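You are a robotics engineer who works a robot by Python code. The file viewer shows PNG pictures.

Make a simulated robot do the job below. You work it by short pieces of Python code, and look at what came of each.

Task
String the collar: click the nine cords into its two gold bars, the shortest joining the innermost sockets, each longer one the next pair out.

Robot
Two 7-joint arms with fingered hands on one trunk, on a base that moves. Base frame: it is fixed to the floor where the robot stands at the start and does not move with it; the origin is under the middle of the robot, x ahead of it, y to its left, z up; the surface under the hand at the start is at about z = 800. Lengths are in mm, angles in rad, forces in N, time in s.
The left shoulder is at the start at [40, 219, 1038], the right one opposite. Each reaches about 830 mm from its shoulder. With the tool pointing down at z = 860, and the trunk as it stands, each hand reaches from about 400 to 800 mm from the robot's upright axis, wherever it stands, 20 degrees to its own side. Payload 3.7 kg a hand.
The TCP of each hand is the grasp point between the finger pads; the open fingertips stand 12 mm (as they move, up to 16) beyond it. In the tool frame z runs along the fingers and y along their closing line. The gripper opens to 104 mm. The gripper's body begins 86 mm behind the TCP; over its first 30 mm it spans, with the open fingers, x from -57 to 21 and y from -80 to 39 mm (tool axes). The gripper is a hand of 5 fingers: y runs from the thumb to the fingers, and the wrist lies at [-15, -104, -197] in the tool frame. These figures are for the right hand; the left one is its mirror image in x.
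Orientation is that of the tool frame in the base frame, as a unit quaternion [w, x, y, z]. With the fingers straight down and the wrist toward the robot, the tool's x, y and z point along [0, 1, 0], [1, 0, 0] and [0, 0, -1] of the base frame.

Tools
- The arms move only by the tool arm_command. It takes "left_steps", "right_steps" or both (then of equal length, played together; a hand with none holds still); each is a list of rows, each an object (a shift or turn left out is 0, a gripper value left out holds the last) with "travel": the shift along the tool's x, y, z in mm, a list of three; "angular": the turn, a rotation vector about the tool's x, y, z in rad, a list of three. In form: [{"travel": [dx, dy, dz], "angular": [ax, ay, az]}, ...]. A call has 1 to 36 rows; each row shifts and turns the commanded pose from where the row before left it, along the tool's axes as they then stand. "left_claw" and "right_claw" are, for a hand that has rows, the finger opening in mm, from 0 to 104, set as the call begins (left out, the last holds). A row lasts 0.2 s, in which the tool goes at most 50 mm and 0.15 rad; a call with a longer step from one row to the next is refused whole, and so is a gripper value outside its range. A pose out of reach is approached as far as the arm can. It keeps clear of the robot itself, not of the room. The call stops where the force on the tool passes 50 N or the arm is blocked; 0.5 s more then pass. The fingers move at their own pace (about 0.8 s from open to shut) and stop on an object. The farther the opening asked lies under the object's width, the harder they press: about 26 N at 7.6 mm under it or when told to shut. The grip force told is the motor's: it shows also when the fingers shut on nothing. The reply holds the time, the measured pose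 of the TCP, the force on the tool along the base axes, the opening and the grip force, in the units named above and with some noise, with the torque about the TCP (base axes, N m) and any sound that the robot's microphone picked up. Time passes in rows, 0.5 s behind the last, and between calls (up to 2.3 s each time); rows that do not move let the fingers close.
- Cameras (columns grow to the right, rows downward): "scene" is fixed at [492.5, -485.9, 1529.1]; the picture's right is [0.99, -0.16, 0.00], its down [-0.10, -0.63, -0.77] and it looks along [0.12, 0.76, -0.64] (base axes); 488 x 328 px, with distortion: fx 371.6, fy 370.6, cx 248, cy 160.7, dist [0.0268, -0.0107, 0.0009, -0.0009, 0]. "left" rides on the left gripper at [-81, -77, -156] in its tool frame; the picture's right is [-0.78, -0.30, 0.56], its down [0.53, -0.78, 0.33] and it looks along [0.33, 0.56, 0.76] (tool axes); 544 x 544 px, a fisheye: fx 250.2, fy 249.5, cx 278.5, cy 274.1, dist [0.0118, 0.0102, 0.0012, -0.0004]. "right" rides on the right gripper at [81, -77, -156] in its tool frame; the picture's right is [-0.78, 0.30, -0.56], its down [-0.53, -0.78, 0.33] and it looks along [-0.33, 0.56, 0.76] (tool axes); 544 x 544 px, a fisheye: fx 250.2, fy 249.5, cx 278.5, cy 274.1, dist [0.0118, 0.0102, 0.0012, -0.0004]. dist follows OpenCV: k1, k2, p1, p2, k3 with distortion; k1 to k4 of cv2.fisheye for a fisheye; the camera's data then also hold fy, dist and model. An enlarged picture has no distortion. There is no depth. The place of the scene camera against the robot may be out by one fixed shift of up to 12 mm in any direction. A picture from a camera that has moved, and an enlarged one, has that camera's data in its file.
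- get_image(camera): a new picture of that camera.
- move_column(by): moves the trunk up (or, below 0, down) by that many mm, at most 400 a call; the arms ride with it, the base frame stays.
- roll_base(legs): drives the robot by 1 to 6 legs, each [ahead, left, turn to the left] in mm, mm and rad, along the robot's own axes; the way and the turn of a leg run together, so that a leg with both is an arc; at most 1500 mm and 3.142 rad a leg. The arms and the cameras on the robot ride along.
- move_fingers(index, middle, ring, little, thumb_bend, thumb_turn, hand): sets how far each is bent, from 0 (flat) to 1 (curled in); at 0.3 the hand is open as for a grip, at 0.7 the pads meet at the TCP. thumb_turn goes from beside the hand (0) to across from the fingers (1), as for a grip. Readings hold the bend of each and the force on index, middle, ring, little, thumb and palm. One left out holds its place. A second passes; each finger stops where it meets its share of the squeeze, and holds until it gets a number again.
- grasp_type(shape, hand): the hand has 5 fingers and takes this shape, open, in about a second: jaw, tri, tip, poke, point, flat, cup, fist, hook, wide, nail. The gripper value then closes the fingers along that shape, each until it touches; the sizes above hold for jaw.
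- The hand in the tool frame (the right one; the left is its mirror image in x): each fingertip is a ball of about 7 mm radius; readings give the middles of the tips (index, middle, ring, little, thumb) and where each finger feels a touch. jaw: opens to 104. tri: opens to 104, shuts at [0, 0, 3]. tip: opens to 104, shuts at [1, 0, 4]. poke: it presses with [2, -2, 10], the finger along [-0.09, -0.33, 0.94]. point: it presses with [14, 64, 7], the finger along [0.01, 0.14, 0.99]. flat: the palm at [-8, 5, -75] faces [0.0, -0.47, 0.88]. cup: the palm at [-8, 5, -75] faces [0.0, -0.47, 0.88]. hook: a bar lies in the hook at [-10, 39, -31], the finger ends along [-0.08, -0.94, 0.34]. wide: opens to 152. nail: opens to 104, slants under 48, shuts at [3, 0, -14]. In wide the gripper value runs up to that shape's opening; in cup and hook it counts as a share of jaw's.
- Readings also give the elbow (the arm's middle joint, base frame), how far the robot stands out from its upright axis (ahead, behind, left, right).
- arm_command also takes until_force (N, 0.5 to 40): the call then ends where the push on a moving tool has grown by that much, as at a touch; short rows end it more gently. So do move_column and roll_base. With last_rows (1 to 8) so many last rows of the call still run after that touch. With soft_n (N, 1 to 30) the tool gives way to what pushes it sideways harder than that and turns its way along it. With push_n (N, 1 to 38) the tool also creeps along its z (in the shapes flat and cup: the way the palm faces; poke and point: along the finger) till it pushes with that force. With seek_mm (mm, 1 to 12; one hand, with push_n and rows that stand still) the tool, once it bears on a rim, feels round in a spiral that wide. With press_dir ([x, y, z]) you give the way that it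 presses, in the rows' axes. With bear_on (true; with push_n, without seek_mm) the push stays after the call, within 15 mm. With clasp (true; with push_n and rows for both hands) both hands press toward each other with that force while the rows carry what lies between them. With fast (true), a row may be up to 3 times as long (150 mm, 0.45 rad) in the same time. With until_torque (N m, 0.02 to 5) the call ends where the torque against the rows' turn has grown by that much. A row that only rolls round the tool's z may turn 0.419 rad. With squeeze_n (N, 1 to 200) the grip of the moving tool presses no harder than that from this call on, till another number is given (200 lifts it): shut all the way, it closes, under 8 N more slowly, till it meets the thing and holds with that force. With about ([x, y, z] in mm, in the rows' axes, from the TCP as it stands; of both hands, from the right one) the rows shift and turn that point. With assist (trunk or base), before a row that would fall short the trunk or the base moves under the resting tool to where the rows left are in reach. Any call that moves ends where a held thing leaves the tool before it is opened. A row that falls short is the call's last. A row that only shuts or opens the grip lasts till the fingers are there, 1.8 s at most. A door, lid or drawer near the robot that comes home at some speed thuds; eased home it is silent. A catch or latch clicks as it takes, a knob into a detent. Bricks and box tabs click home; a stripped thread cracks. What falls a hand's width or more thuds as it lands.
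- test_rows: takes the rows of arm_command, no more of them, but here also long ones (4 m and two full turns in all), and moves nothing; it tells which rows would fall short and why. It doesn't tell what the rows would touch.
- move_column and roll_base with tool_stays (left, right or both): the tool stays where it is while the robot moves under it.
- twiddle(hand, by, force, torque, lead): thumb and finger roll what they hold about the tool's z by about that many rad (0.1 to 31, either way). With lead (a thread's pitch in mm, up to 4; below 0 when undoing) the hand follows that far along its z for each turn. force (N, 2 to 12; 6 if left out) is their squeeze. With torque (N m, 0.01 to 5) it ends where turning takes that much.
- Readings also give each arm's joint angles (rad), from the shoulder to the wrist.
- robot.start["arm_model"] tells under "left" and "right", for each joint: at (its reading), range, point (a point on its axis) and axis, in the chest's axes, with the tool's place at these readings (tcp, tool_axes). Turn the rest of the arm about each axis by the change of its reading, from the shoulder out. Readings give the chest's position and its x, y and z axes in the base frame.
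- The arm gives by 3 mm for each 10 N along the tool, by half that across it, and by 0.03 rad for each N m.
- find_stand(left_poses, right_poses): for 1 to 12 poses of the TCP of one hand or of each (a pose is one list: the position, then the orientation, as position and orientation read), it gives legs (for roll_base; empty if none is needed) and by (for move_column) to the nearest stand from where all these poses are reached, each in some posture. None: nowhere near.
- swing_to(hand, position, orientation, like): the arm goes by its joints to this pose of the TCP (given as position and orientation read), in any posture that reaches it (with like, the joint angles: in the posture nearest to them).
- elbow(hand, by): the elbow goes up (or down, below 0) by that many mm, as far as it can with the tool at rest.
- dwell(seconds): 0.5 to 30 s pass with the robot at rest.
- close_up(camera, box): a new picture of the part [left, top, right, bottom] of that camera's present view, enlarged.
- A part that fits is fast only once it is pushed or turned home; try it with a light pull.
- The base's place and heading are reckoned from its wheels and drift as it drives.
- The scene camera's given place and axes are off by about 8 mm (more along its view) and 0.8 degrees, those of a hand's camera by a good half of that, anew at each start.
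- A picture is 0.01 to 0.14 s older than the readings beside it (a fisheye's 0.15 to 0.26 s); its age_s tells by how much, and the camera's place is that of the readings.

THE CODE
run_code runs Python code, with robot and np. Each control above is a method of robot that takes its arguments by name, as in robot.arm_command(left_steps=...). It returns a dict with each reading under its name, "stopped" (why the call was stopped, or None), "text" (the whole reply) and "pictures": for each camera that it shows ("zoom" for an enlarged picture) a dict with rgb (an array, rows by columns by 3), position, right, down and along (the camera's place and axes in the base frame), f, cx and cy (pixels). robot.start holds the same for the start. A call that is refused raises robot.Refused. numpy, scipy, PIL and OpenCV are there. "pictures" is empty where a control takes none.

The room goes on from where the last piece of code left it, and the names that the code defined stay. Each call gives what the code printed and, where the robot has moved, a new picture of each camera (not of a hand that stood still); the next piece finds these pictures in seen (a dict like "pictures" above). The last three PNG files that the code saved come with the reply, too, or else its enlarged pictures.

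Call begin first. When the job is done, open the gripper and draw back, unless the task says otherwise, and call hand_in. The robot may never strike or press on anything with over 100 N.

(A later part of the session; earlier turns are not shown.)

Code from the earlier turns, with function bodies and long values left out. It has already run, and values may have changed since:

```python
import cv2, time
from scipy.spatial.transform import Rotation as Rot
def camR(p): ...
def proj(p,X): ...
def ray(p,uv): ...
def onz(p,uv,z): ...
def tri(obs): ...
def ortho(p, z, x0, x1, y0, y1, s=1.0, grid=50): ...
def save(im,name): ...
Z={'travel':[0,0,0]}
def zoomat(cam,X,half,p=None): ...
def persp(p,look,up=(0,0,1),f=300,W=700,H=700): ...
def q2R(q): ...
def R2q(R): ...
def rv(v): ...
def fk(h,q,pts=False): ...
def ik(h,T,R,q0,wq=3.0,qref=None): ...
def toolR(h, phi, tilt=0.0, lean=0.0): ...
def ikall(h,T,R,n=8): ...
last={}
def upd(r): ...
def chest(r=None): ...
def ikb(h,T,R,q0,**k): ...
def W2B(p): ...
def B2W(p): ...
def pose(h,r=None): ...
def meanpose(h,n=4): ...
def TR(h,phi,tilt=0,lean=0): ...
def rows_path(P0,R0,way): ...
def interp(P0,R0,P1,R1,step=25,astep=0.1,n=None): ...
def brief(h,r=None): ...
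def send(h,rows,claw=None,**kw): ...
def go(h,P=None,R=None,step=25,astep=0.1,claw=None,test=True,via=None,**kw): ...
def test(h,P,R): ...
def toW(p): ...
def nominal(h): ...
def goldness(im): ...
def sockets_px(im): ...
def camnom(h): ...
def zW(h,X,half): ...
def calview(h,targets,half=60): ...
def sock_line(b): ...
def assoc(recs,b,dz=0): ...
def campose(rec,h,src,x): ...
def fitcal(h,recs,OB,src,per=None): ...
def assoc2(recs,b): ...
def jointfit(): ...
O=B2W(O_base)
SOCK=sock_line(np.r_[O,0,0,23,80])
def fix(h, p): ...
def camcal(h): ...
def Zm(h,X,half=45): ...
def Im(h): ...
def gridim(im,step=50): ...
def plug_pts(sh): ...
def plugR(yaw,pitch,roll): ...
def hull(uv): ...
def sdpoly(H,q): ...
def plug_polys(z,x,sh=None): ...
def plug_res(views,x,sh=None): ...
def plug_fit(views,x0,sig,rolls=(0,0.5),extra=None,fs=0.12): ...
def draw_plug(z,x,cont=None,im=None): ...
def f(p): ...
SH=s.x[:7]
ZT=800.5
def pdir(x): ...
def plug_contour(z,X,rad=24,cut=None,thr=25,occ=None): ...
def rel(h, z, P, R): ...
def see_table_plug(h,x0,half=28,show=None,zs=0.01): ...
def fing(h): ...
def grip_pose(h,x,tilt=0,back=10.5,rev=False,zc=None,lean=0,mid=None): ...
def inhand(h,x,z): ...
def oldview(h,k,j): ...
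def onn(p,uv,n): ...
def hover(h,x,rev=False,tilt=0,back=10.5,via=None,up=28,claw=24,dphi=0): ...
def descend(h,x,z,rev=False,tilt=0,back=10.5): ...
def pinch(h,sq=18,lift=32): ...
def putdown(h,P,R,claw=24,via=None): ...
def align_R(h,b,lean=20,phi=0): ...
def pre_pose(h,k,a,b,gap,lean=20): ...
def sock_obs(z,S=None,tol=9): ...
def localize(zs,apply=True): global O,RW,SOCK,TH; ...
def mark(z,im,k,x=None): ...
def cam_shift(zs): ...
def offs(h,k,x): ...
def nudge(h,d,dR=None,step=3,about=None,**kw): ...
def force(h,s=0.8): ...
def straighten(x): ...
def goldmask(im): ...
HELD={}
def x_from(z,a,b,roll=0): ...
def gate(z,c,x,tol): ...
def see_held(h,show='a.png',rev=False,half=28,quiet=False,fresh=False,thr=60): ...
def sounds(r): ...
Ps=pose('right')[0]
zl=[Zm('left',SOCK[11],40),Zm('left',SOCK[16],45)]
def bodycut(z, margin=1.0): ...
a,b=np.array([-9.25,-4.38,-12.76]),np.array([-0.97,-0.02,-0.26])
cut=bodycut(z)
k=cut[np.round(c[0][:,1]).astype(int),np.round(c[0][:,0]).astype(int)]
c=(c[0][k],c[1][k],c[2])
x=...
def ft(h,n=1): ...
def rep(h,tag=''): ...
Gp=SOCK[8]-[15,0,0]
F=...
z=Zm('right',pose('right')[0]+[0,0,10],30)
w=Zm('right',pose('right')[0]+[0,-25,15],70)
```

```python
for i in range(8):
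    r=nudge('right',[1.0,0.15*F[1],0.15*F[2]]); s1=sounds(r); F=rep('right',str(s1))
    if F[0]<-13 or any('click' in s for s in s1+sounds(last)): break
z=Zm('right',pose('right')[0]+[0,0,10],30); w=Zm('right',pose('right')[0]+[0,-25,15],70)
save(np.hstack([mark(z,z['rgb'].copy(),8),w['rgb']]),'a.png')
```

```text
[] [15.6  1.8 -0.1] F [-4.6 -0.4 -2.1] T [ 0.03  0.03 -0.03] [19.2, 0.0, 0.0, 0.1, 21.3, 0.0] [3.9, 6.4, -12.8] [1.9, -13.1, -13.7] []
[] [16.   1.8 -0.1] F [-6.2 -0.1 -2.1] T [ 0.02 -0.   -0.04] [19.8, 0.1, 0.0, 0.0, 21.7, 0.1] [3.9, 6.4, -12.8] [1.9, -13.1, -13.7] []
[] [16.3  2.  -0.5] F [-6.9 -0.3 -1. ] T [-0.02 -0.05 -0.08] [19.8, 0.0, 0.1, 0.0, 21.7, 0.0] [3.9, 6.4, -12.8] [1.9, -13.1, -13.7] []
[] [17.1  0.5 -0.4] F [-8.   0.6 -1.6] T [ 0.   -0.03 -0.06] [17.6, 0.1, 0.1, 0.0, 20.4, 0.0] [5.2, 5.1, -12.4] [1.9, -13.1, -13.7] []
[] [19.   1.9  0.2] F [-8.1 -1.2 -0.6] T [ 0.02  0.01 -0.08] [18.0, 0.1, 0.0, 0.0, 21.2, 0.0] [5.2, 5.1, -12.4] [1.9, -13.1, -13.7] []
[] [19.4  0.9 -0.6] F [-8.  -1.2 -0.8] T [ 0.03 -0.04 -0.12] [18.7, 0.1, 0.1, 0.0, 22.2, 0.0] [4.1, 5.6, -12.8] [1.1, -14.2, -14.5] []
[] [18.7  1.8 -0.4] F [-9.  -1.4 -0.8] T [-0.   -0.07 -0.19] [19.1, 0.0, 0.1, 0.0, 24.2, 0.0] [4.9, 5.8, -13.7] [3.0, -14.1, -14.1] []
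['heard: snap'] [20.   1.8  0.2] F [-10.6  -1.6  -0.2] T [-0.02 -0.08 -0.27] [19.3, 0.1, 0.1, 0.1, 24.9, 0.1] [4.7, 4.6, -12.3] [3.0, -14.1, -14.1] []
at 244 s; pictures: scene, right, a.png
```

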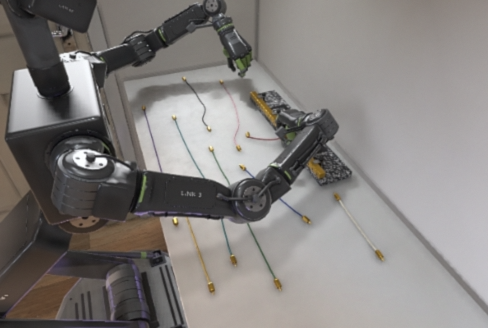

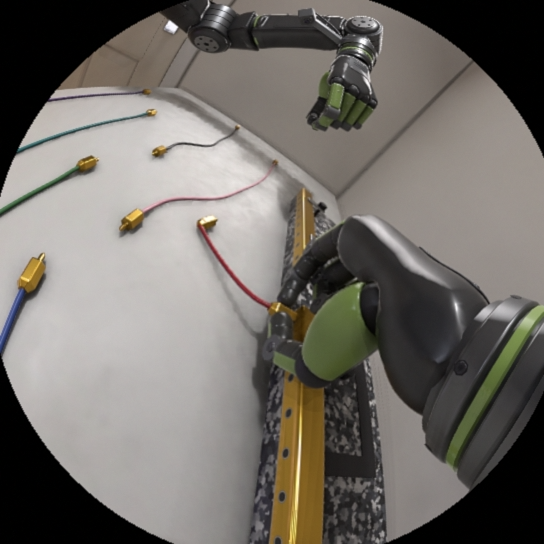

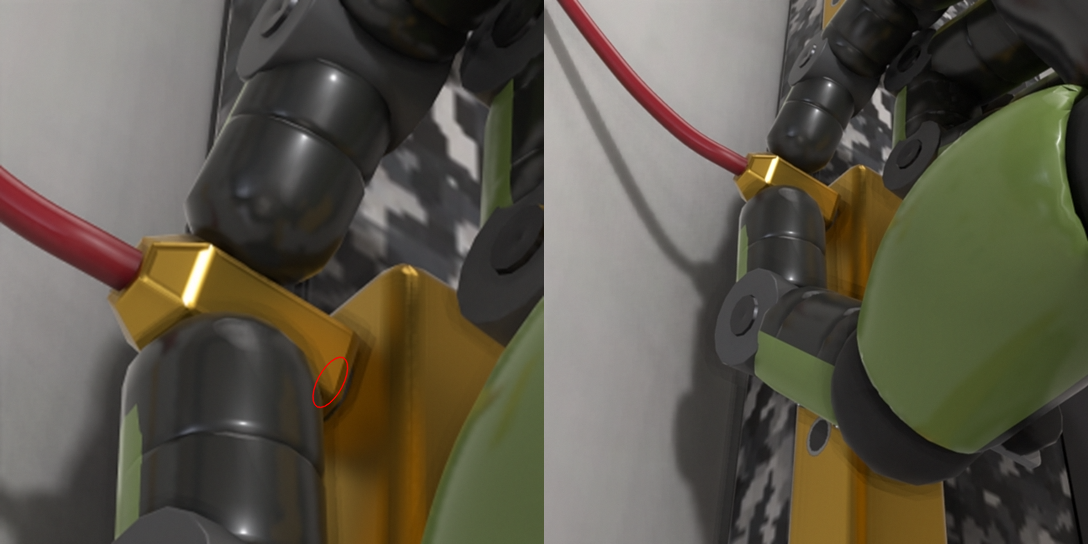

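```python
nudge('right',[-3,0,0],step=1); F=rep('right')
for i in range(6):
    if F[0]>2: break
    r=nudge('right',[-1.0,0.15*F[1],0.15*F[2]]); F=rep('right',str(sounds(r)))
nudge('right',[0.3*F[0],0,0]); F=rep('right')
r=send('right',[Z]*4,claw=20); print(sounds(r),fing('right')); F=rep('right')
r=nudge('right',[-10,-7,22],step=4,until_force=4); print(sounds(r))
r=go('right',[770,150,885],TR('right',0,20),step=15); print(sounds(r))
z=Zm('right',SOCK[8]-[10,0,0],30); c=Zm('left',SOCK[8]-[10,0,0],16)
save(np.hstack([z['rgb'],c['rgb']]),'a.png')
```

```text
[19.8  1.4  0.2] F [-3.1  0.7 -0.7] T [-0.02 -0.05 -0.15] [20.0, 0.1, 0.0, 0.0, 23.9, 0.0] [4.8, 6.0, -12.2] [3.0, -14.1, -14.1] []
[] [19.2  0.6  0.3] F [0.3 1.6 0.1] T [-0.04 -0.02 -0.13] [20.6, 0.1, 0.0, 0.0, 24.3, 0.0] [3.0, 5.2, -11.5] [3.0, -14.1, -14.1] []
[] [18.8  0.4  0.1] F [3.  1.1 0.1] T [-0.04 -0.02 -0.04] [20.8, 0.0, 0.0, 0.0, 23.5, 0.0] [3.0, 5.2, -11.5] [2.3, -14.7, -13.7] []
 [18.7  0.2  0.2] F [ 2.   2.  -0.9] T [ 0.01  0.01 -0.06] [20.9, 0.0, 0.0, 0.0, 22.9, 0.0] [3.0, 5.2, -11.5] [2.3, -14.7, -13.7] []
[] w=23.8 g=0.0 ff=[0.0, 0.1, 0.0, 0.0, 1.0, 0.0] tips=[2.3, 16.9, -13.1],[1.6, -21.3, -14.9] touch=[None, None, None, None, [-9.2, -43.8, -33.3]]
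 [19.4  0.8 -0.1] F [-0.8 -0.2 -0. ] T [ 0.02 -0.03 -0.06] [0.0, 0.1, 0.0, 0.0, 1.4, 0.1] [2.3, 16.9, -13.1] [2.1, -22.1, -14.6] []
[]
[]
at 256 s; pictures: scene, right, a.png
```

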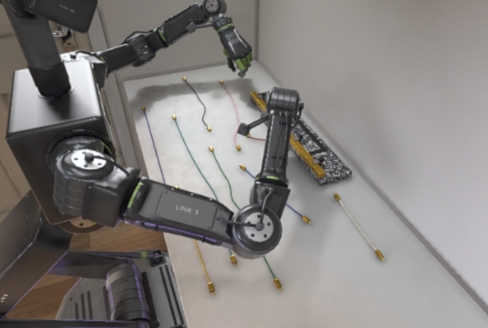

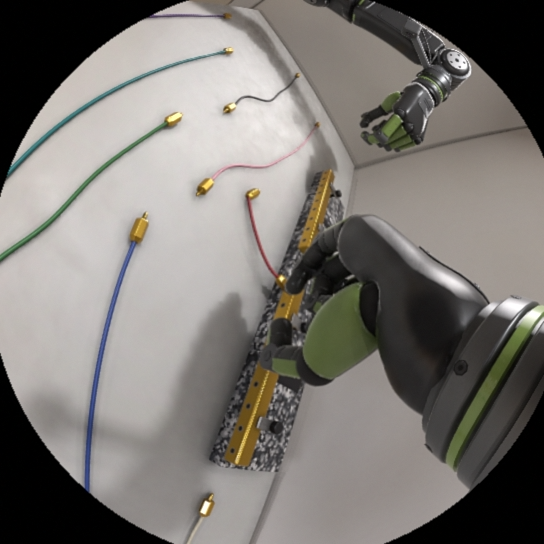

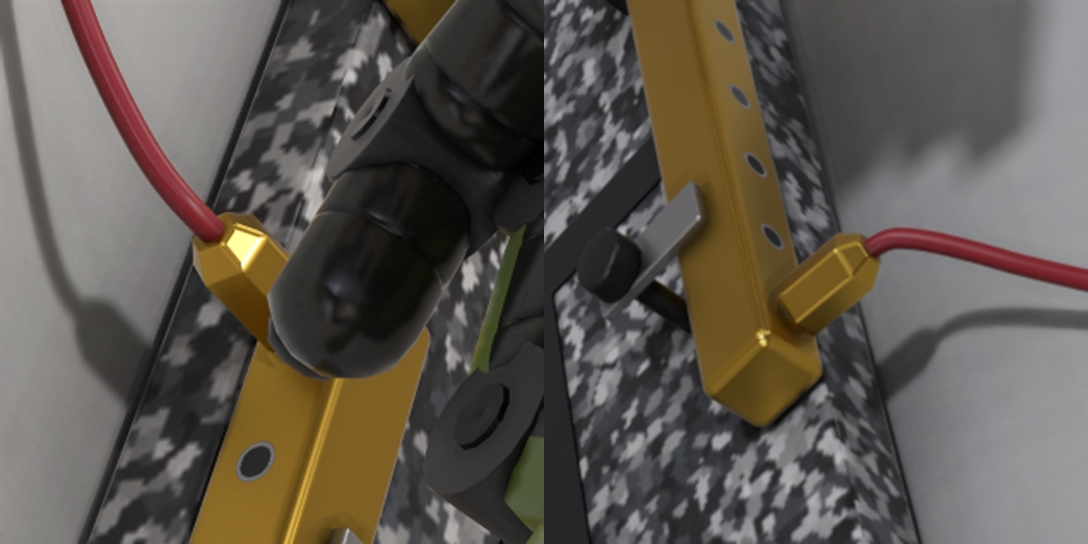

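```python
def find_plug(h,XY,half=30,show='a.png',hint=None):
    X=np.r_[XY[:2],ZT+5.5]; z=Zm(h,X,half); c=plug_contour(z,X,rad=24)
    pts=np.array([onz(z,q,ZT+5.5) for q in c[0][::3]]); m=pts.mean(0); best=None
    for yaw in (np.arange(12)*np.pi/6 if hint is None else np.radians(hint)+np.array([-.4,0,.4])):
        x0=np.r_[m[:2]+7*np.array([np.cos(yaw),np.sin(yaw)]),ZT+5.5,yaw,0,0]
        x,e=plug_fit([(z,c)],x0,[9,9,0.01,1,.002,1],rolls=(0,))
        n=gate(z,c,x,0.3)[1].sum()
        if best is None or n>best[0]: best=(n,x,e)
    n,x,e=best; x[3]=(x[3]+np.pi)%(2*np.pi)-np.pi
    print('  plug',x[:2].round(1),'yaw',np.degrees(x[3]).round(1),'fit',round(e,3),n,'of',c[1].sum())
    if show: save(draw_plug(z,x,c),show)
    return x
pr=Im('right'); X=onz(pr,(253,194),806); print(X)
xb=find_plug('left',X)
go('right',[740,40,920],TR('right',0,15)); 
P,R=grip_pose('left',xb,back=11.5); print(test('left',P,R)[:200])
```

```text
[741.58 304.6  806.  ]
  plug [744.1 314.5] yaw 69.8 fit 0.029 165 of 165
every row is in reach
left fingertips at the last pose, as now bent (base frame): [[663.0, 473.0, 807.0], [640.0, 486.0, 840.0], [639.0, 503.0, 849.0], [639.0, 514.0, 855.0], [623.0, 477.0, 808.0]]
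at 258 s; pictures: scene, right, a.png
```

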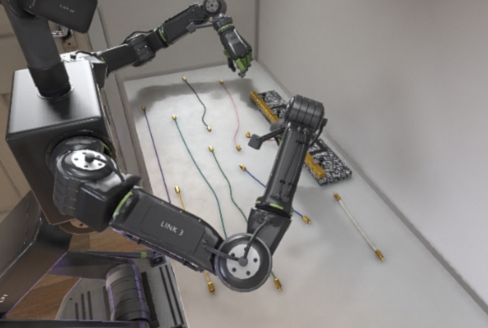

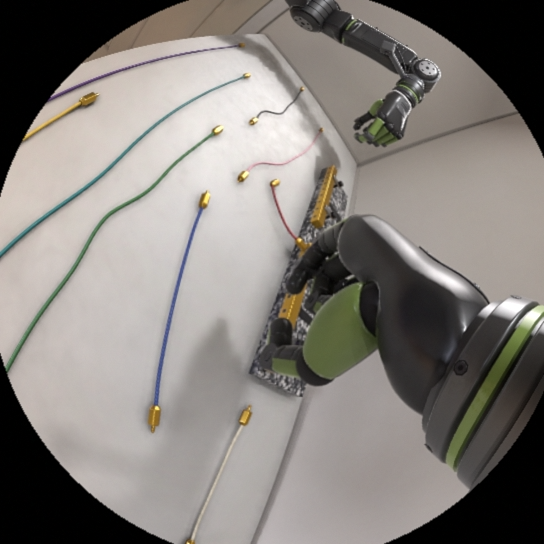

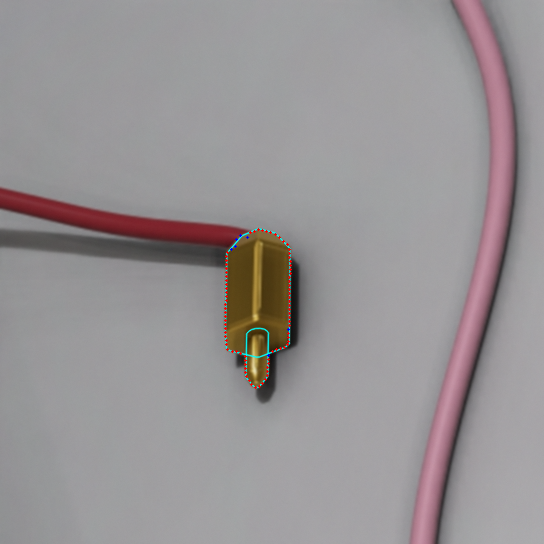

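```python
def pinch(h,sq=18,lift=(0,0,30)):
    send(h,[Z]*2,push_n=3); send(h,[Z]*6,claw=0,squeeze_n=5,push_n=3); print('  shut',fing(h))
    r=go(h,pose(h)[0]+lift,step=8)
    if r['stopped']: print('  LIFT',r['stopped'])
    for s_ in (10,sq): r=send(h,[Z]*4,claw=0,squeeze_n=s_)
    print('  held',r['stopped'],fing(h)); HELD.pop(h,None)
x,e,z=hover('left',xb,back=11); print(x,e,last['stands out'])
x,z=descend('left',x,z,back=11); save(draw_plug(z,x),'b.png')
pinch('left',lift=(8,-8,28))
x,z,a,b=see_held('left',fresh=True); print(force('left'))
```

```text
[743.76 314.07 806.     1.22   0.     0.04] 0.051611385779354715 [549.0, 407.0, 470.0, 523.0]
  lateral corr [-0.1 -2. ] fit 0.037 yaw 69.2
  touch z 793.0 True [0.7, 0.1, 0.1, 0.1, 0.0, 0.0]
  shut w=8.4 g=4.9 ff=[5.5, 0.0, 0.0, 0.0, 4.9, 0.1] tips=[-3.5, 8.6, -13.9],[-3.3, -13.3, -14.5] touch=[[-4.8, 6.4, -12.8], None, None, None, [-2.6, -8.2, -12.1]]
  held None w=3.5 g=18.3 ff=[16.4, 0.0, 0.0, 0.0, 17.3, 0.0] tips=[-5.0, 7.0, -13.0],[-3.8, -12.2, -14.5] touch=[[-3.1, 3.3, -9.2], None, None, None, [-2.9, -6.9, -8.8]]
  in hand [  8.85  -1.73 -10.34] [ 0.99 -0.01 -0.14] ym -2.3 fit 0.043 192 of 216
[-0.03  0.1  -0.11]
at 271 s; pictures: scene, left, b.png, a.png
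```

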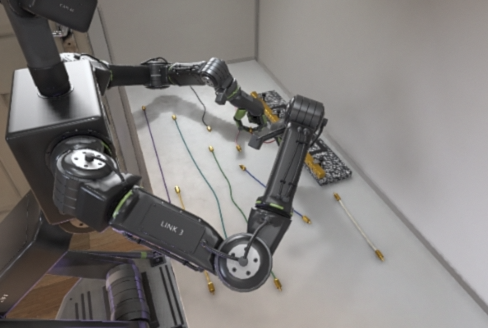

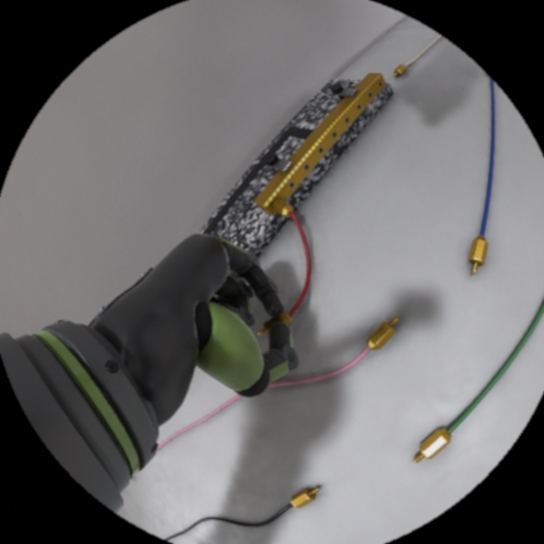

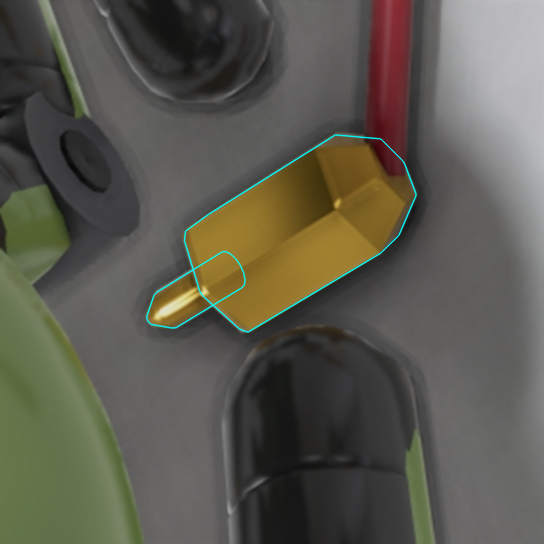

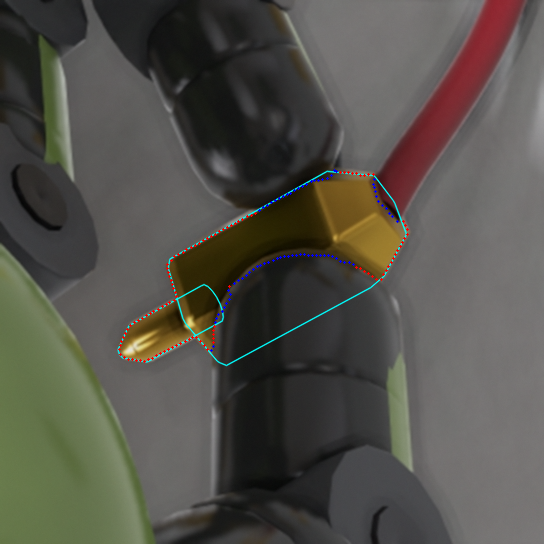

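```python
LEAN=14
def tipof(x): return x[:3]+SH[6]*pdir(x)
def offs(h,k,x,quiet=False):
    o=1 if h=='left' else -1
    zs=[Zm(h,SOCK[k]+[0,o*85,0],55)] if 2<k<15 else []
    sh,n,rms=cam_shift(zs)
    e=tipof(x)+sh-SOCK[k]
    if not quiet: print('  tip-socket',e.round(2),'angles',np.degrees(x[3:5]).round(1),'cam shift',sh.round(2),n,round(rms,2))
    return e
def lineup(h,k,via=None,step=10):
    a,b=HELD[h]; P,R=pre_pose(h,k,a,b,22,LEAN)
    r=go(h,P,R,step=step,astep=0.08,via=via); 
    if r['stopped'] or sounds(r): print('  !!',sounds(r))
    upd(robot.dwell(seconds=0.5))
    x,z,a,b=see_held(h,show=None,fresh=True); e=offs(h,k,x)
    assert np.abs(e[1:]).max()<6 and abs(e[0]+22)<6 and np.abs(x[3:5]).max()<0.2,'odd pose'
    nudge(h,[-e[0]-9,-e[1],-e[2]],straighten(x),about=tipof(x)); upd(robot.dwell(seconds=0.5))
    x,z,a,b=see_held(h,show=None); e=offs(h,k,x)
    save(mark(z,draw_plug(z,x,z['cont']),k),'a.png')
    assert np.abs(e[1:]).max()<2.5 and abs(e[0]+9)<3,'odd pose'
    return x,e
def heard(r): return [l for l in r['text'].split('\n') if l.startswith('heard')]
def enter(h,k,e,depth=4.0):
    global Ps
    if np.abs(e[1:]).max()>0.2: nudge(h,[0,-e[1],-e[2]])
    Ps=pose(h)[0]-[e[0],0,0]
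    r=nudge(h,[depth-e[0],0,0],step=1.0,until_force=4); F=rep(h,'  enter '+('STOP' if r['stopped'] else ''))
    return F,r
def turn_back(h,k,F,tilt=0,yaw=3):
    Rf=TR(h,-yaw if h=='right' else yaw,tilt,LEAN if h=='right' else -LEAN); w=Rot.from_matrix(Rf@pose(h)[1].T).as_rotvec(); w[0]=0
    n=int(np.ceil(np.linalg.norm(w)/0.07)); Gp=SOCK[k]-[15,0,0]
    for i in range(n):
        r=nudge(h,[0.3,0.12*F[1],0.12*F[2]],rv(w/n),about=Gp); F=rep(h,'  turn'+str(heard(r)))
    return F
def push_home(h,k,F,fmax=15,n=14):
    for i in range(n):
        r=nudge(h,[1.5 if F[0]>-5 else 1.0,0.12*F[1],0.12*F[2]]); s1=heard(r); F=rep(h,'  push'+str(s1))
        if s1 or heard(last): return True,F
        if F[0]<-fmax: break
    return False,F
def shot(h,k,name='b.png'):
    z=Zm(h,pose(h)[0]+[0,0,10],30); w=Zm(h,pose(h)[0]+[0,0,15],80)
    save(np.hstack([z['rgb'],w['rgb']]),name)
def pull_test(h,F):
    nudge(h,[0.22*F[0],0,0],step=1); F,_=ft(h)
    for i in range(6):
        if F[0]>2: break
        r=nudge(h,[-0.8,0.12*F[1],0.12*F[2]]); F,_=ft(h)
        if heard(r): print('  heard in pull',heard(r))
    print('  pull',F.round(1),(pose(h)[0]-Ps).round(1))
    nudge(h,[0.25*F[0],0,0]); return F[0]>2
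def let_go(h,claw=18):
    o=1 if h=='left' else -1
    r=send(h,[Z]*4,claw=claw); print('  open',heard(r),fing(h))
    r=nudge(h,[-6,o*6,24],step=4,until_force=4); print('  away',sounds(r))
    if not r['stopped']: r=nudge(h,[-25,o*10,30],step=10)
    return not r['stopped']
x,e=lineup('left',9,via=[([770,300,826],TR('left',35,0,-7))],step=6)
F,r=enter('left',9,e); shot('left',9)
```

```text
in hand [  8.46  -2.02 -10.79] [ 0.99 -0.01 -0.12] ym -1.9 fit 0.052 173 of 179
  tip-socket [-22.9    0.11   0.12] angles [-0.5 -1.4] cam shift [ 0.41 -0.3  -0.48] 3 0.03
  in hand [  8.33  -2.38 -11.1 ] [ 0.99 -0.03 -0.15] ym -1.9 fit 0.057 91 of 103
  tip-socket [-8.35  0.85 -0.01] angles [1.6 1.3] cam shift [ 0.09 -1.36  0.86] 3 0.03
  enter  [1.5 0.4 0.1] F [-2.4 -1.1 -2. ] T [ 0.    0.02 -0.03] [19.0, 0.0, 0.0, 0.1, 18.4, 0.0] [-4.3, 8.3, -13.0] [-3.4, -12.1, -14.0] []
at 282 s; pictures: scene, left, a.png, b.png
```

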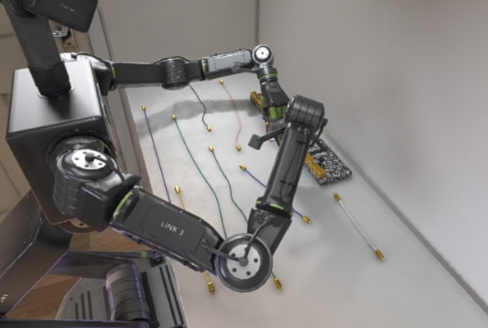

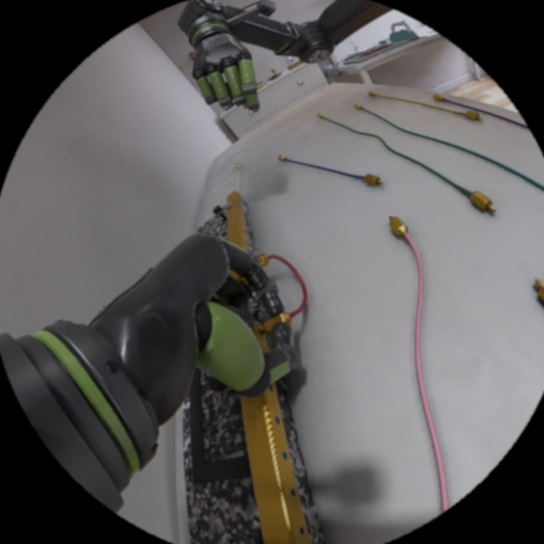

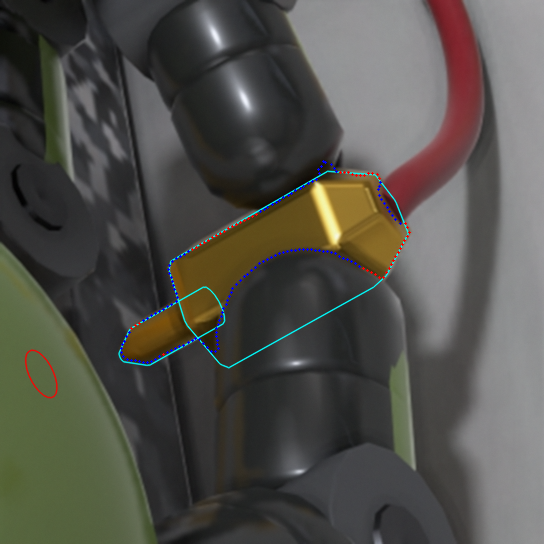

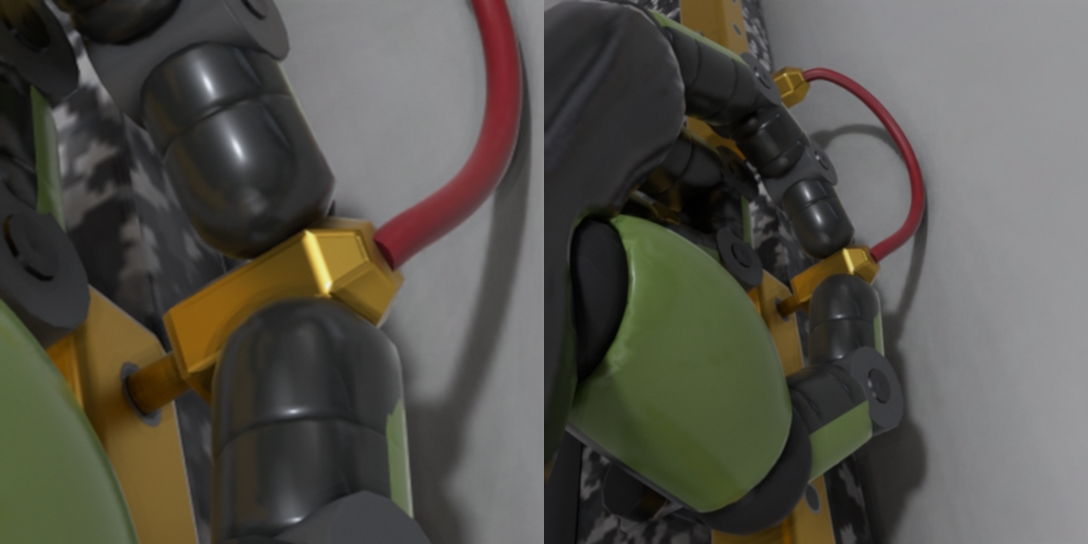

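```python
def deepen(h,F,depth=3.8,n=5):
    for i in range(n):
        if (pose(h)[0]-Ps)[0]>depth or F[0]<-6: break
        r=nudge(h,[1.0,0.17*F[1],0.17*F[2]]); F=rep(h,'  deepen'+str(heard(r)))
    return F
F=deepen('left',F); F=turn_back('left',9,F); ok,F=push_home('left',9,F); print(ok); shot('left',9)
```

```text
deepen[] [ 3.  -0.8 -0.9] F [-2.9 -0.4 -1.1] T [-0.01 -0.    0.01] [18.5, 0.0, 0.0, 0.0, 18.7, 0.0] [-4.3, 8.3, -13.0] [-3.4, -12.1, -14.0] []
  deepen[] [ 2.8 -0.9  0.9] F [-4.  -0.9 -1.4] T [0.01 0.03 0.02] [18.6, 0.0, 0.0, 0.0, 18.5, 0.0] [-4.3, 8.3, -13.0] [-3.7, -13.3, -14.0] []
  deepen[] [ 3.3 -0.9  0.7] F [-4.3 -0.9 -1.5] T [0.01 0.01 0.02] [18.5, 0.0, 0.0, 0.0, 18.4, 0.1] [-4.3, 8.3, -13.0] [-4.0, -13.4, -13.6] []
  deepen[] [ 4.9  0.6 -1.1] F [-4.4 -0.8 -0.9] T [ 0.03 -0.04  0.02] [18.7, 0.0, 0.0, 0.1, 18.3, 0.1] [-4.3, 8.3, -13.0] [-4.6, -12.5, -13.7] []
  turn[] [ 5.8 -0.6 -1.1] F [-4.7 -1.  -1.5] T [0.   0.   0.01] [18.5, 0.0, 0.1, 0.0, 18.1, 0.0] [-4.3, 8.3, -13.0] [-4.3, -13.3, -13.7] []
  turn[] [ 6.7 -1.3 -0.9] F [-4.5 -1.2 -1.3] T [ 0.02 -0.03 -0.02] [18.6, 0.0, 0.1, 0.0, 17.9, 0.0] [-4.3, 8.3, -13.0] [-4.3, -13.3, -13.7] []
  turn[] [ 7.5 -0.9 -2. ] F [-5.3 -2.3 -1.4] T [ 0.01 -0.02 -0.02] [19.0, 0.0, 0.0, 0.0, 17.8, 0.0] [-4.3, 8.3, -13.0] [-4.1, -11.6, -14.5] []
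  push[] [ 8.2 -1.5 -1. ] F [-6.6 -1.9 -2. ] T [ 0.01 -0.02 -0.01] [18.5, 0.0, 0.1, 0.0, 17.9, 0.0] [-4.3, 8.3, -13.0] [-4.4, -13.2, -13.1] []
  push[] [ 8.5 -1.6 -1.3] F [-7.7 -1.3 -0.7] T [ 0.   -0.06  0.  ] [18.2, 0.1, 0.0, 0.1, 17.7, 0.1] [-4.3, 8.3, -13.0] [-4.4, -13.2, -13.1] []
  push[] [ 8.4 -1.8 -2.2] F [-9.  -0.9 -1.7] T [-0.01 -0.04  0.04] [18.0, 0.0, 0.1, 0.0, 18.3, 0.0] [-4.3, 8.3, -13.0] [-4.4, -13.2, -13.1] []
  push[] [ 8.7 -1.8 -2.4] F [-10.5  -0.5  -0.6] T [-0.04 -0.06  0.03] [18.0, 0.0, 0.0, 0.0, 19.1, 0.0] [-4.3, 8.3, -13.0] [-4.4, -13.2, -13.1] []
  push[] [10.6 -0.9 -1.3] F [-11.7   0.4  -0.1] T [ 0.02 -0.07  0.04] [18.5, 0.0, 0.1, 0.0, 19.3, 0.0] [-4.3, 8.3, -13.0] [-4.4, -13.2, -13.1] []
  push[] [13.  -2.6 -1.6] F [-11.6   0.    0.4] T [-0.01 -0.08  0.05] [18.5, 0.0, 0.0, 0.0, 19.4, 0.0] [-4.3, 8.3, -13.0] [-4.4, -13.2, -13.1] []
  push['heard: snap'] [13.7 -1.5 -1.9] F [-10.8   0.8   0.2] T [-0.02 -0.05  0.02] [18.5, 0.0, 0.0, 0.0, 20.3, 0.0] [-4.3, 8.3, -13.0] [-4.8, -12.6, -13.9] []
True
at 303 s; pictures: scene, left, b.png
```

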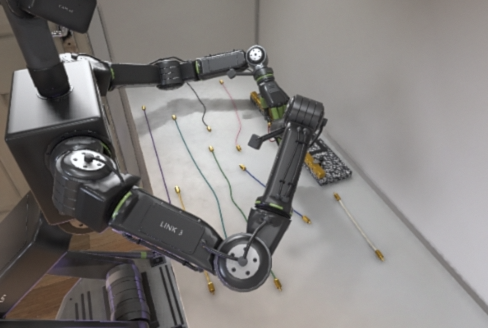

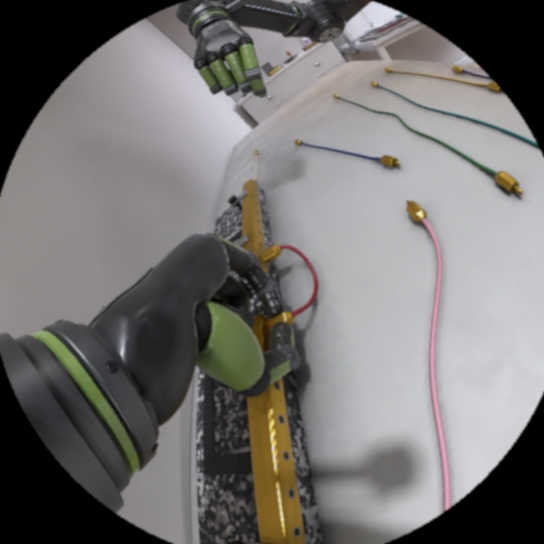

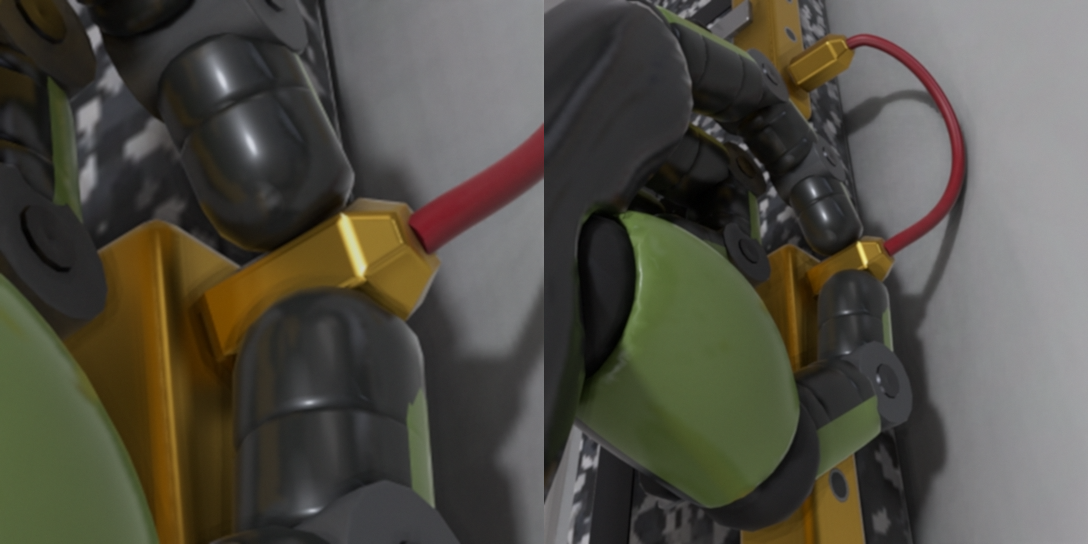

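```python
print(pull_test('left',F)); print(let_go('left'))
go('left',[770,470,920],TR('left',10,10)); print(last['stands out'])
def topmap(h,name='c.png',z=806,box=(400,950,-300,800),s=1.0):
    p=Im(h); im=ortho(p,z,*box,s); save(im,name); return p
c=Zm('left',O-[20,0,0],35); save(c['rgb'],'b.png')
go('right',[740,-170,920],TR('right',-50,5))
p=topmap('right',box=(400,950,-400,500))
```

```text
pull [ 3.5  0.3 -1.2] [11.3  0.6 -1.3]
True
  open [] w=18.5 g=0.0 ff=[0.0, 0.0, 0.0, 0.0, 0.1, 0.0] tips=[-3.7, 17.8, -13.4],[-2.2, -16.5, -15.2] touch=None
  away []
True
[572.0, 406.0, 536.0, 522.0]
at 319 s; pictures: scene, right, left, b.png, c.png
```

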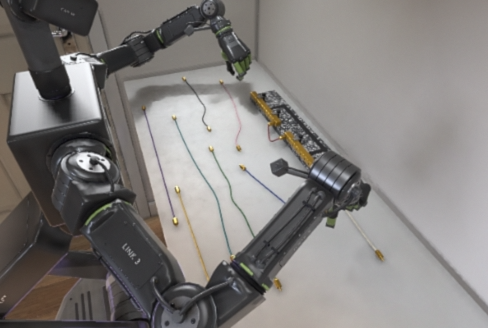

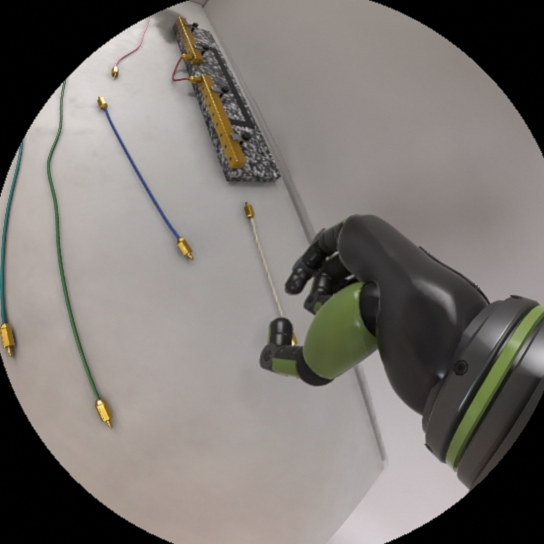

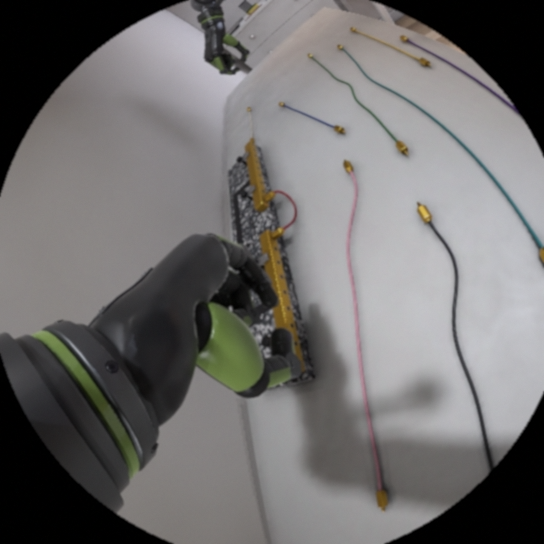

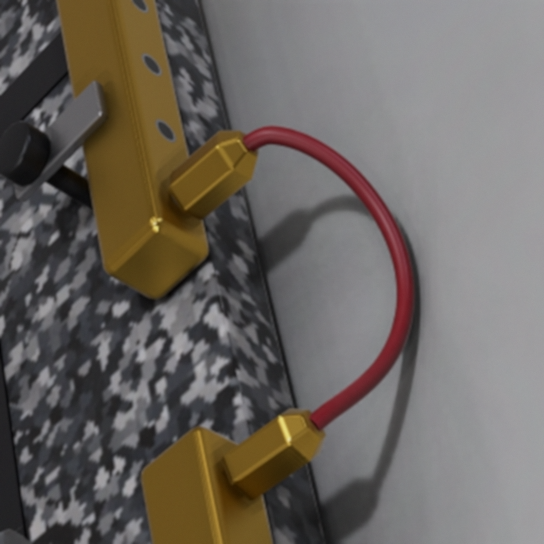

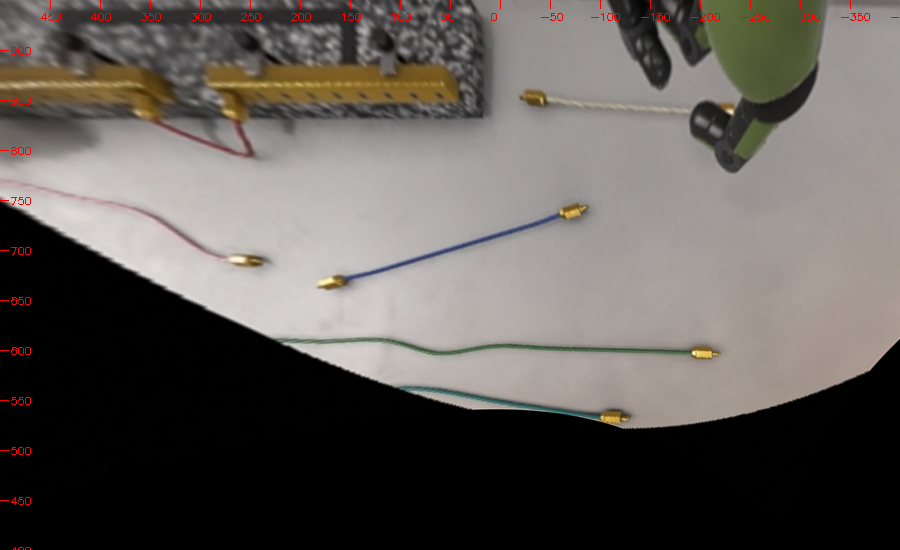

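```python
xw=np.array([838,-232,806,np.radians(-94),0,0])
P,R=grip_pose('right',xw,back=11); print(test('right',P,R)[:100])
go('right',[815,-235,860],R,claw=24)
xw=find_plug('right',[838,-225],half=35,hint=-94)
def pick(h,x,back=11,lift=(0,0,30),rev=False):
    x,e,z=hover(h,x,back=back,rev=rev); print('  hover',x.round(2),round(e,3),last['stands out'])
    assert e<0.15
    x,z=descend(h,x,z,back=back,rev=rev); save(draw_plug(z,x),'b.png')
    pinch(h,lift=lift)
    return see_held(h,fresh=True,rev=rev)
x,z,a,b=pick('right',xw)
```

```text
every row is in reach
right fingertips at the last pose, as now bent (base frame): [[886.0, -6.0, 80
  plug [ 839.  -234.6] yaw -94.1 fit 0.041 222 of 241
  hover [ 835.98 -230.29  805.99   -1.64    0.     -0.07] 0.182 [652.0, 409.0, 534.0, 556.0]
Traceback (most recent call last):
  File "code58", line 12, in <module>
    x,z,a,b=pick('right',xw)
            ~~~~^^^^^^^^^^^^
  File "code58", line 8, in pick
    assert e<0.15
           ^^^^^^
AssertionError
at 322 s; pictures: scene, right, a.png
```

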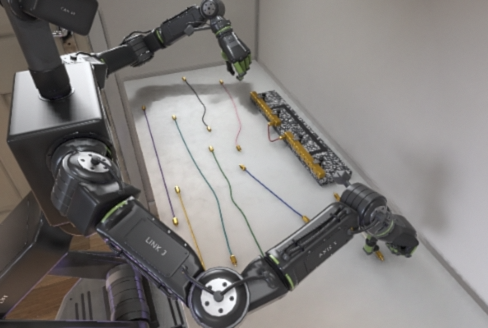

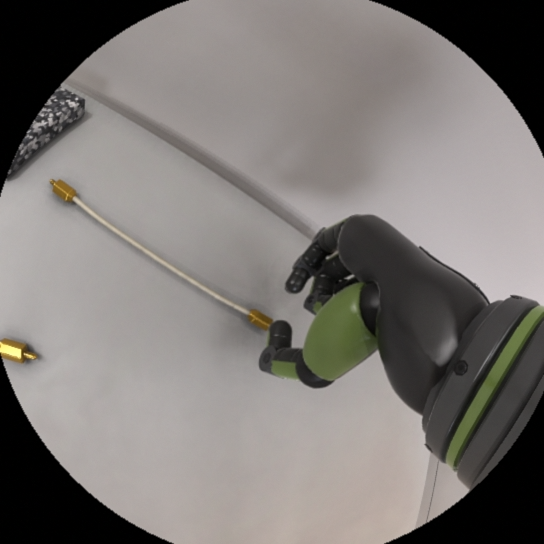

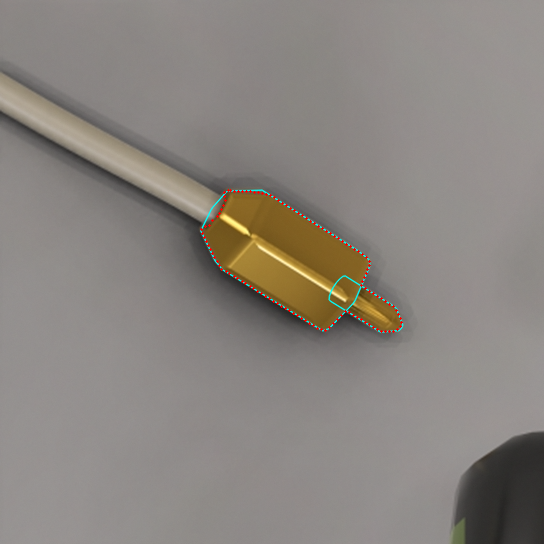

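```python
def see_table_plug(h,x0,half=28,show=None):
    x0=np.array(x0,float); C=x0[:3]-6*pdir(x0); z=Zm(h,C,half); c=plug_contour(z,C,rad=26); z['cont']=c
    x=np.r_[x0[:2],ZT+5.5,x0[3],0,0]
    for tol,rolls in((4.0,(0,0.5)),(1.5,(0,)),(0.7,(0,))):
        x[2]=ZT+5.5; x[4]=0
        x,e=plug_fit([(z,gate(z,c,x,tol))],x,[9,9,0.01,1,.004,1],rolls=rolls)
    z['inl']=gate(z,c,x,0.3)[1].sum()/max(1,c[1].sum())
    if show: save(draw_plug(z,x,c),show)
    return x,e,z
def hover(h,x,rev=False,tilt=0,back=11,claw=24):
    P,R=grip_pose(h,x,tilt,back,rev); sg=1 if h=='right' else -1
    H=P+R@[11*sg,-11,-22]
    P0,R0=pose(h); zsafe=max(H[2]+30,min(P0[2],870))
    near=np.linalg.norm((P0-H)[:2])<25 and Rot.from_matrix(R0@R.T).magnitude()<0.3
    v=[] if near else ([([P0[0],P0[1],zsafe],R0)] if P0[2]<zsafe-3 else [])+[([H[0],H[1],zsafe],R)]
    r=go(h,H,R,via=v,claw=claw,step=22 if not near else 10)
    if r['stopped'] or sounds(r): print('  hover !!',sounds(r))
    upd(robot.dwell(seconds=0.5))
    return see_table_plug(h,x,show='b.png')
def descend(h,x,z,rev=False,tilt=0,back=11):
    P,R=grip_pose(h,x,tilt,back,rev); Pt,Rt=rel(h,z,P,R)
    go(h,Pt+[0,0,6],Rt,step=8,via=[(Pt+[0,0,17],Rt)])
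    x,e,z=see_table_plug(h,x,show='b.png'); P,R=grip_pose(h,x,tilt,back,rev); Pt,Rt=rel(h,z,P,R)
    d=Pt-pose(h)[0]; print('  lateral corr',d[:2].round(1),'fit',round(e,3),round(z['inl'],2),'yaw',round(np.degrees(x[3]),1),'roll',round(np.degrees(x[5])%60))
    assert np.abs(d[:2]).max()<5 and z['inl']>0.5
    P0,R0=pose(h); way=[(np.r_[Pt[:2],P0[2]-k],Rt) for k in range(1,14)]
    r=send(h,rows_path(P0,R0,way),until_force=2); print('  touch z',pose(h)[0][2].round(1),bool(r['stopped']),last[h+'_finger forces'])
    assert pose(h)[0][2]<796.3,'stopped high'
    return x,z
def pick(h,x,back=11,lift=(0,0,30),rev=False,claw=24):
    x,e,z=hover(h,x,back=back,rev=rev,claw=claw); print('  hover',x.round(2),round(e,3),round(z['inl'],2),last['stands out'])
    assert z['inl']>0.55
    x,z=descend(h,x,z,back=back,rev=rev)
    pinch(h,lift=lift)
    return see_held(h,fresh=True,rev=rev)
x,z,a,b=pick('right',xw)
```

```text
hover [ 838.47 -233.91  806.     -1.64   -0.      0.05] 0.029 0.9 [639.0, 409.0, 534.0, 560.0]
  lateral corr [-0.7  0.7] fit 0.049 0.77 yaw -93.3 roll 59
  touch z 793.3 True [0.9, 0.0, 0.0, 0.1, 0.4, 0.0]
  shut w=8.2 g=4.7 ff=[6.3, 0.1, 0.1, 0.1, 4.7, 0.0] tips=[4.2, 10.1, -14.2],[3.4, -13.3, -15.3] touch=[[4.0, 7.3, -10.6], None, None, None, [2.6, -8.0, -13.5]]
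  held None w=4.1 g=17.9 ff=[17.0, 0.0, 0.1, 0.0, 17.9, 0.0] tips=[4.5, 8.3, -14.7],[2.9, -12.4, -15.2] touch=[[2.0, 3.5, -9.1], None, None, None, [1.7, -6.5, -9.5]]
  in hand [-10.22  -1.22 -11.1 ] [-0.98 -0.04 -0.17] ym -1.7 fit 0.026 192 of 282
at 332 s; pictures: scene, right, b.png, a.png
```

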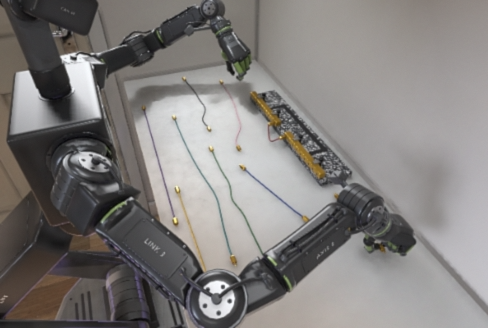

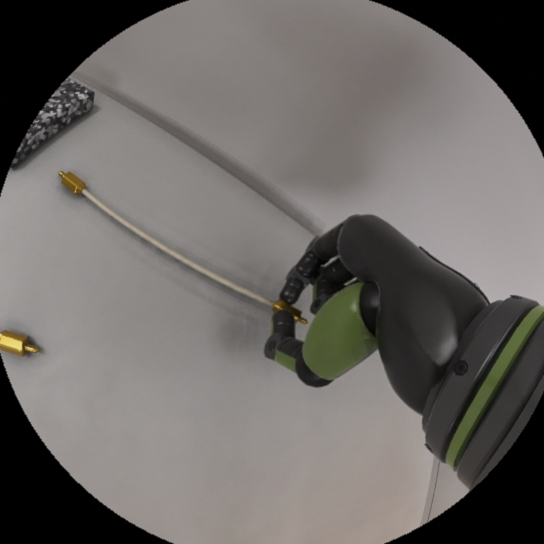

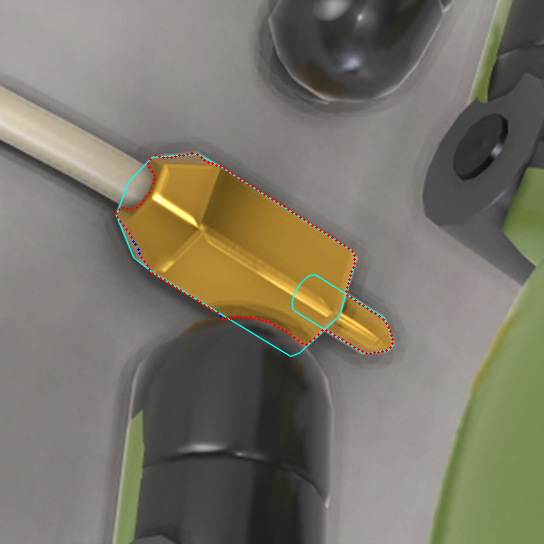

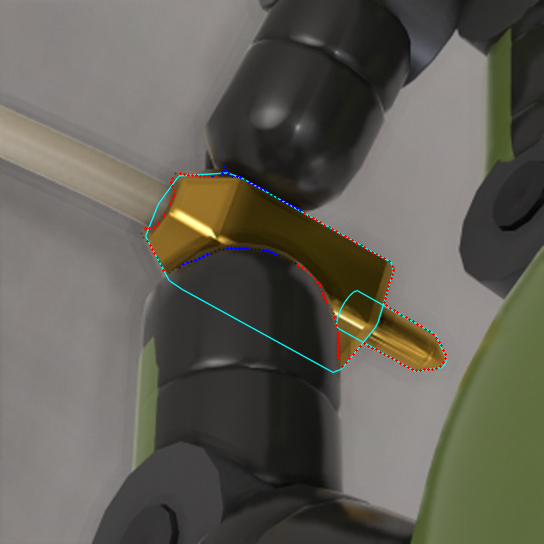

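```python
go('left',[790,560,905],TR('left',10,10)); print(last['stands out'])
R0=pose('right')[1]; R1=TR('right',-25,5)
print(test('right',[775,365,1010],R1)[:100])
r=go('right',[780,-60,1012],TR('right',-60,0),step=14,via=[([820,-170,900],R0)]); print(sounds(r))
r=go('right',[778,368,1012],R1,step=18); print(sounds(r),brief('right')); upd(robot.dwell(seconds=3))
c=Zm('left',[755,375,830],50); save(c['rgb'],'c.png')
x,z,a,b=see_held('right',fresh=True)
```

```text
[639.0, 409.0, 541.0, 557.0]
every row is in reach
right fingertips at the last pose, as now bent (base frame): [[661.0, 551.0, 1
[]
[] right P=[ 779.3  368.7 1011.6] F=[ 0.1 -0.1 -0.9] w=3.3 g=17.8 q=[ 1.69 -0.1  -1.12  1.06  1.36 -1.35 -0.02] stop=None 
  in hand [ -9.09  -1.56 -10.82] [-0.98 -0.03 -0.19] ym -2.1 fit 0.027 190 of 269
at 347 s; pictures: scene, right, left, c.png, a.png
```

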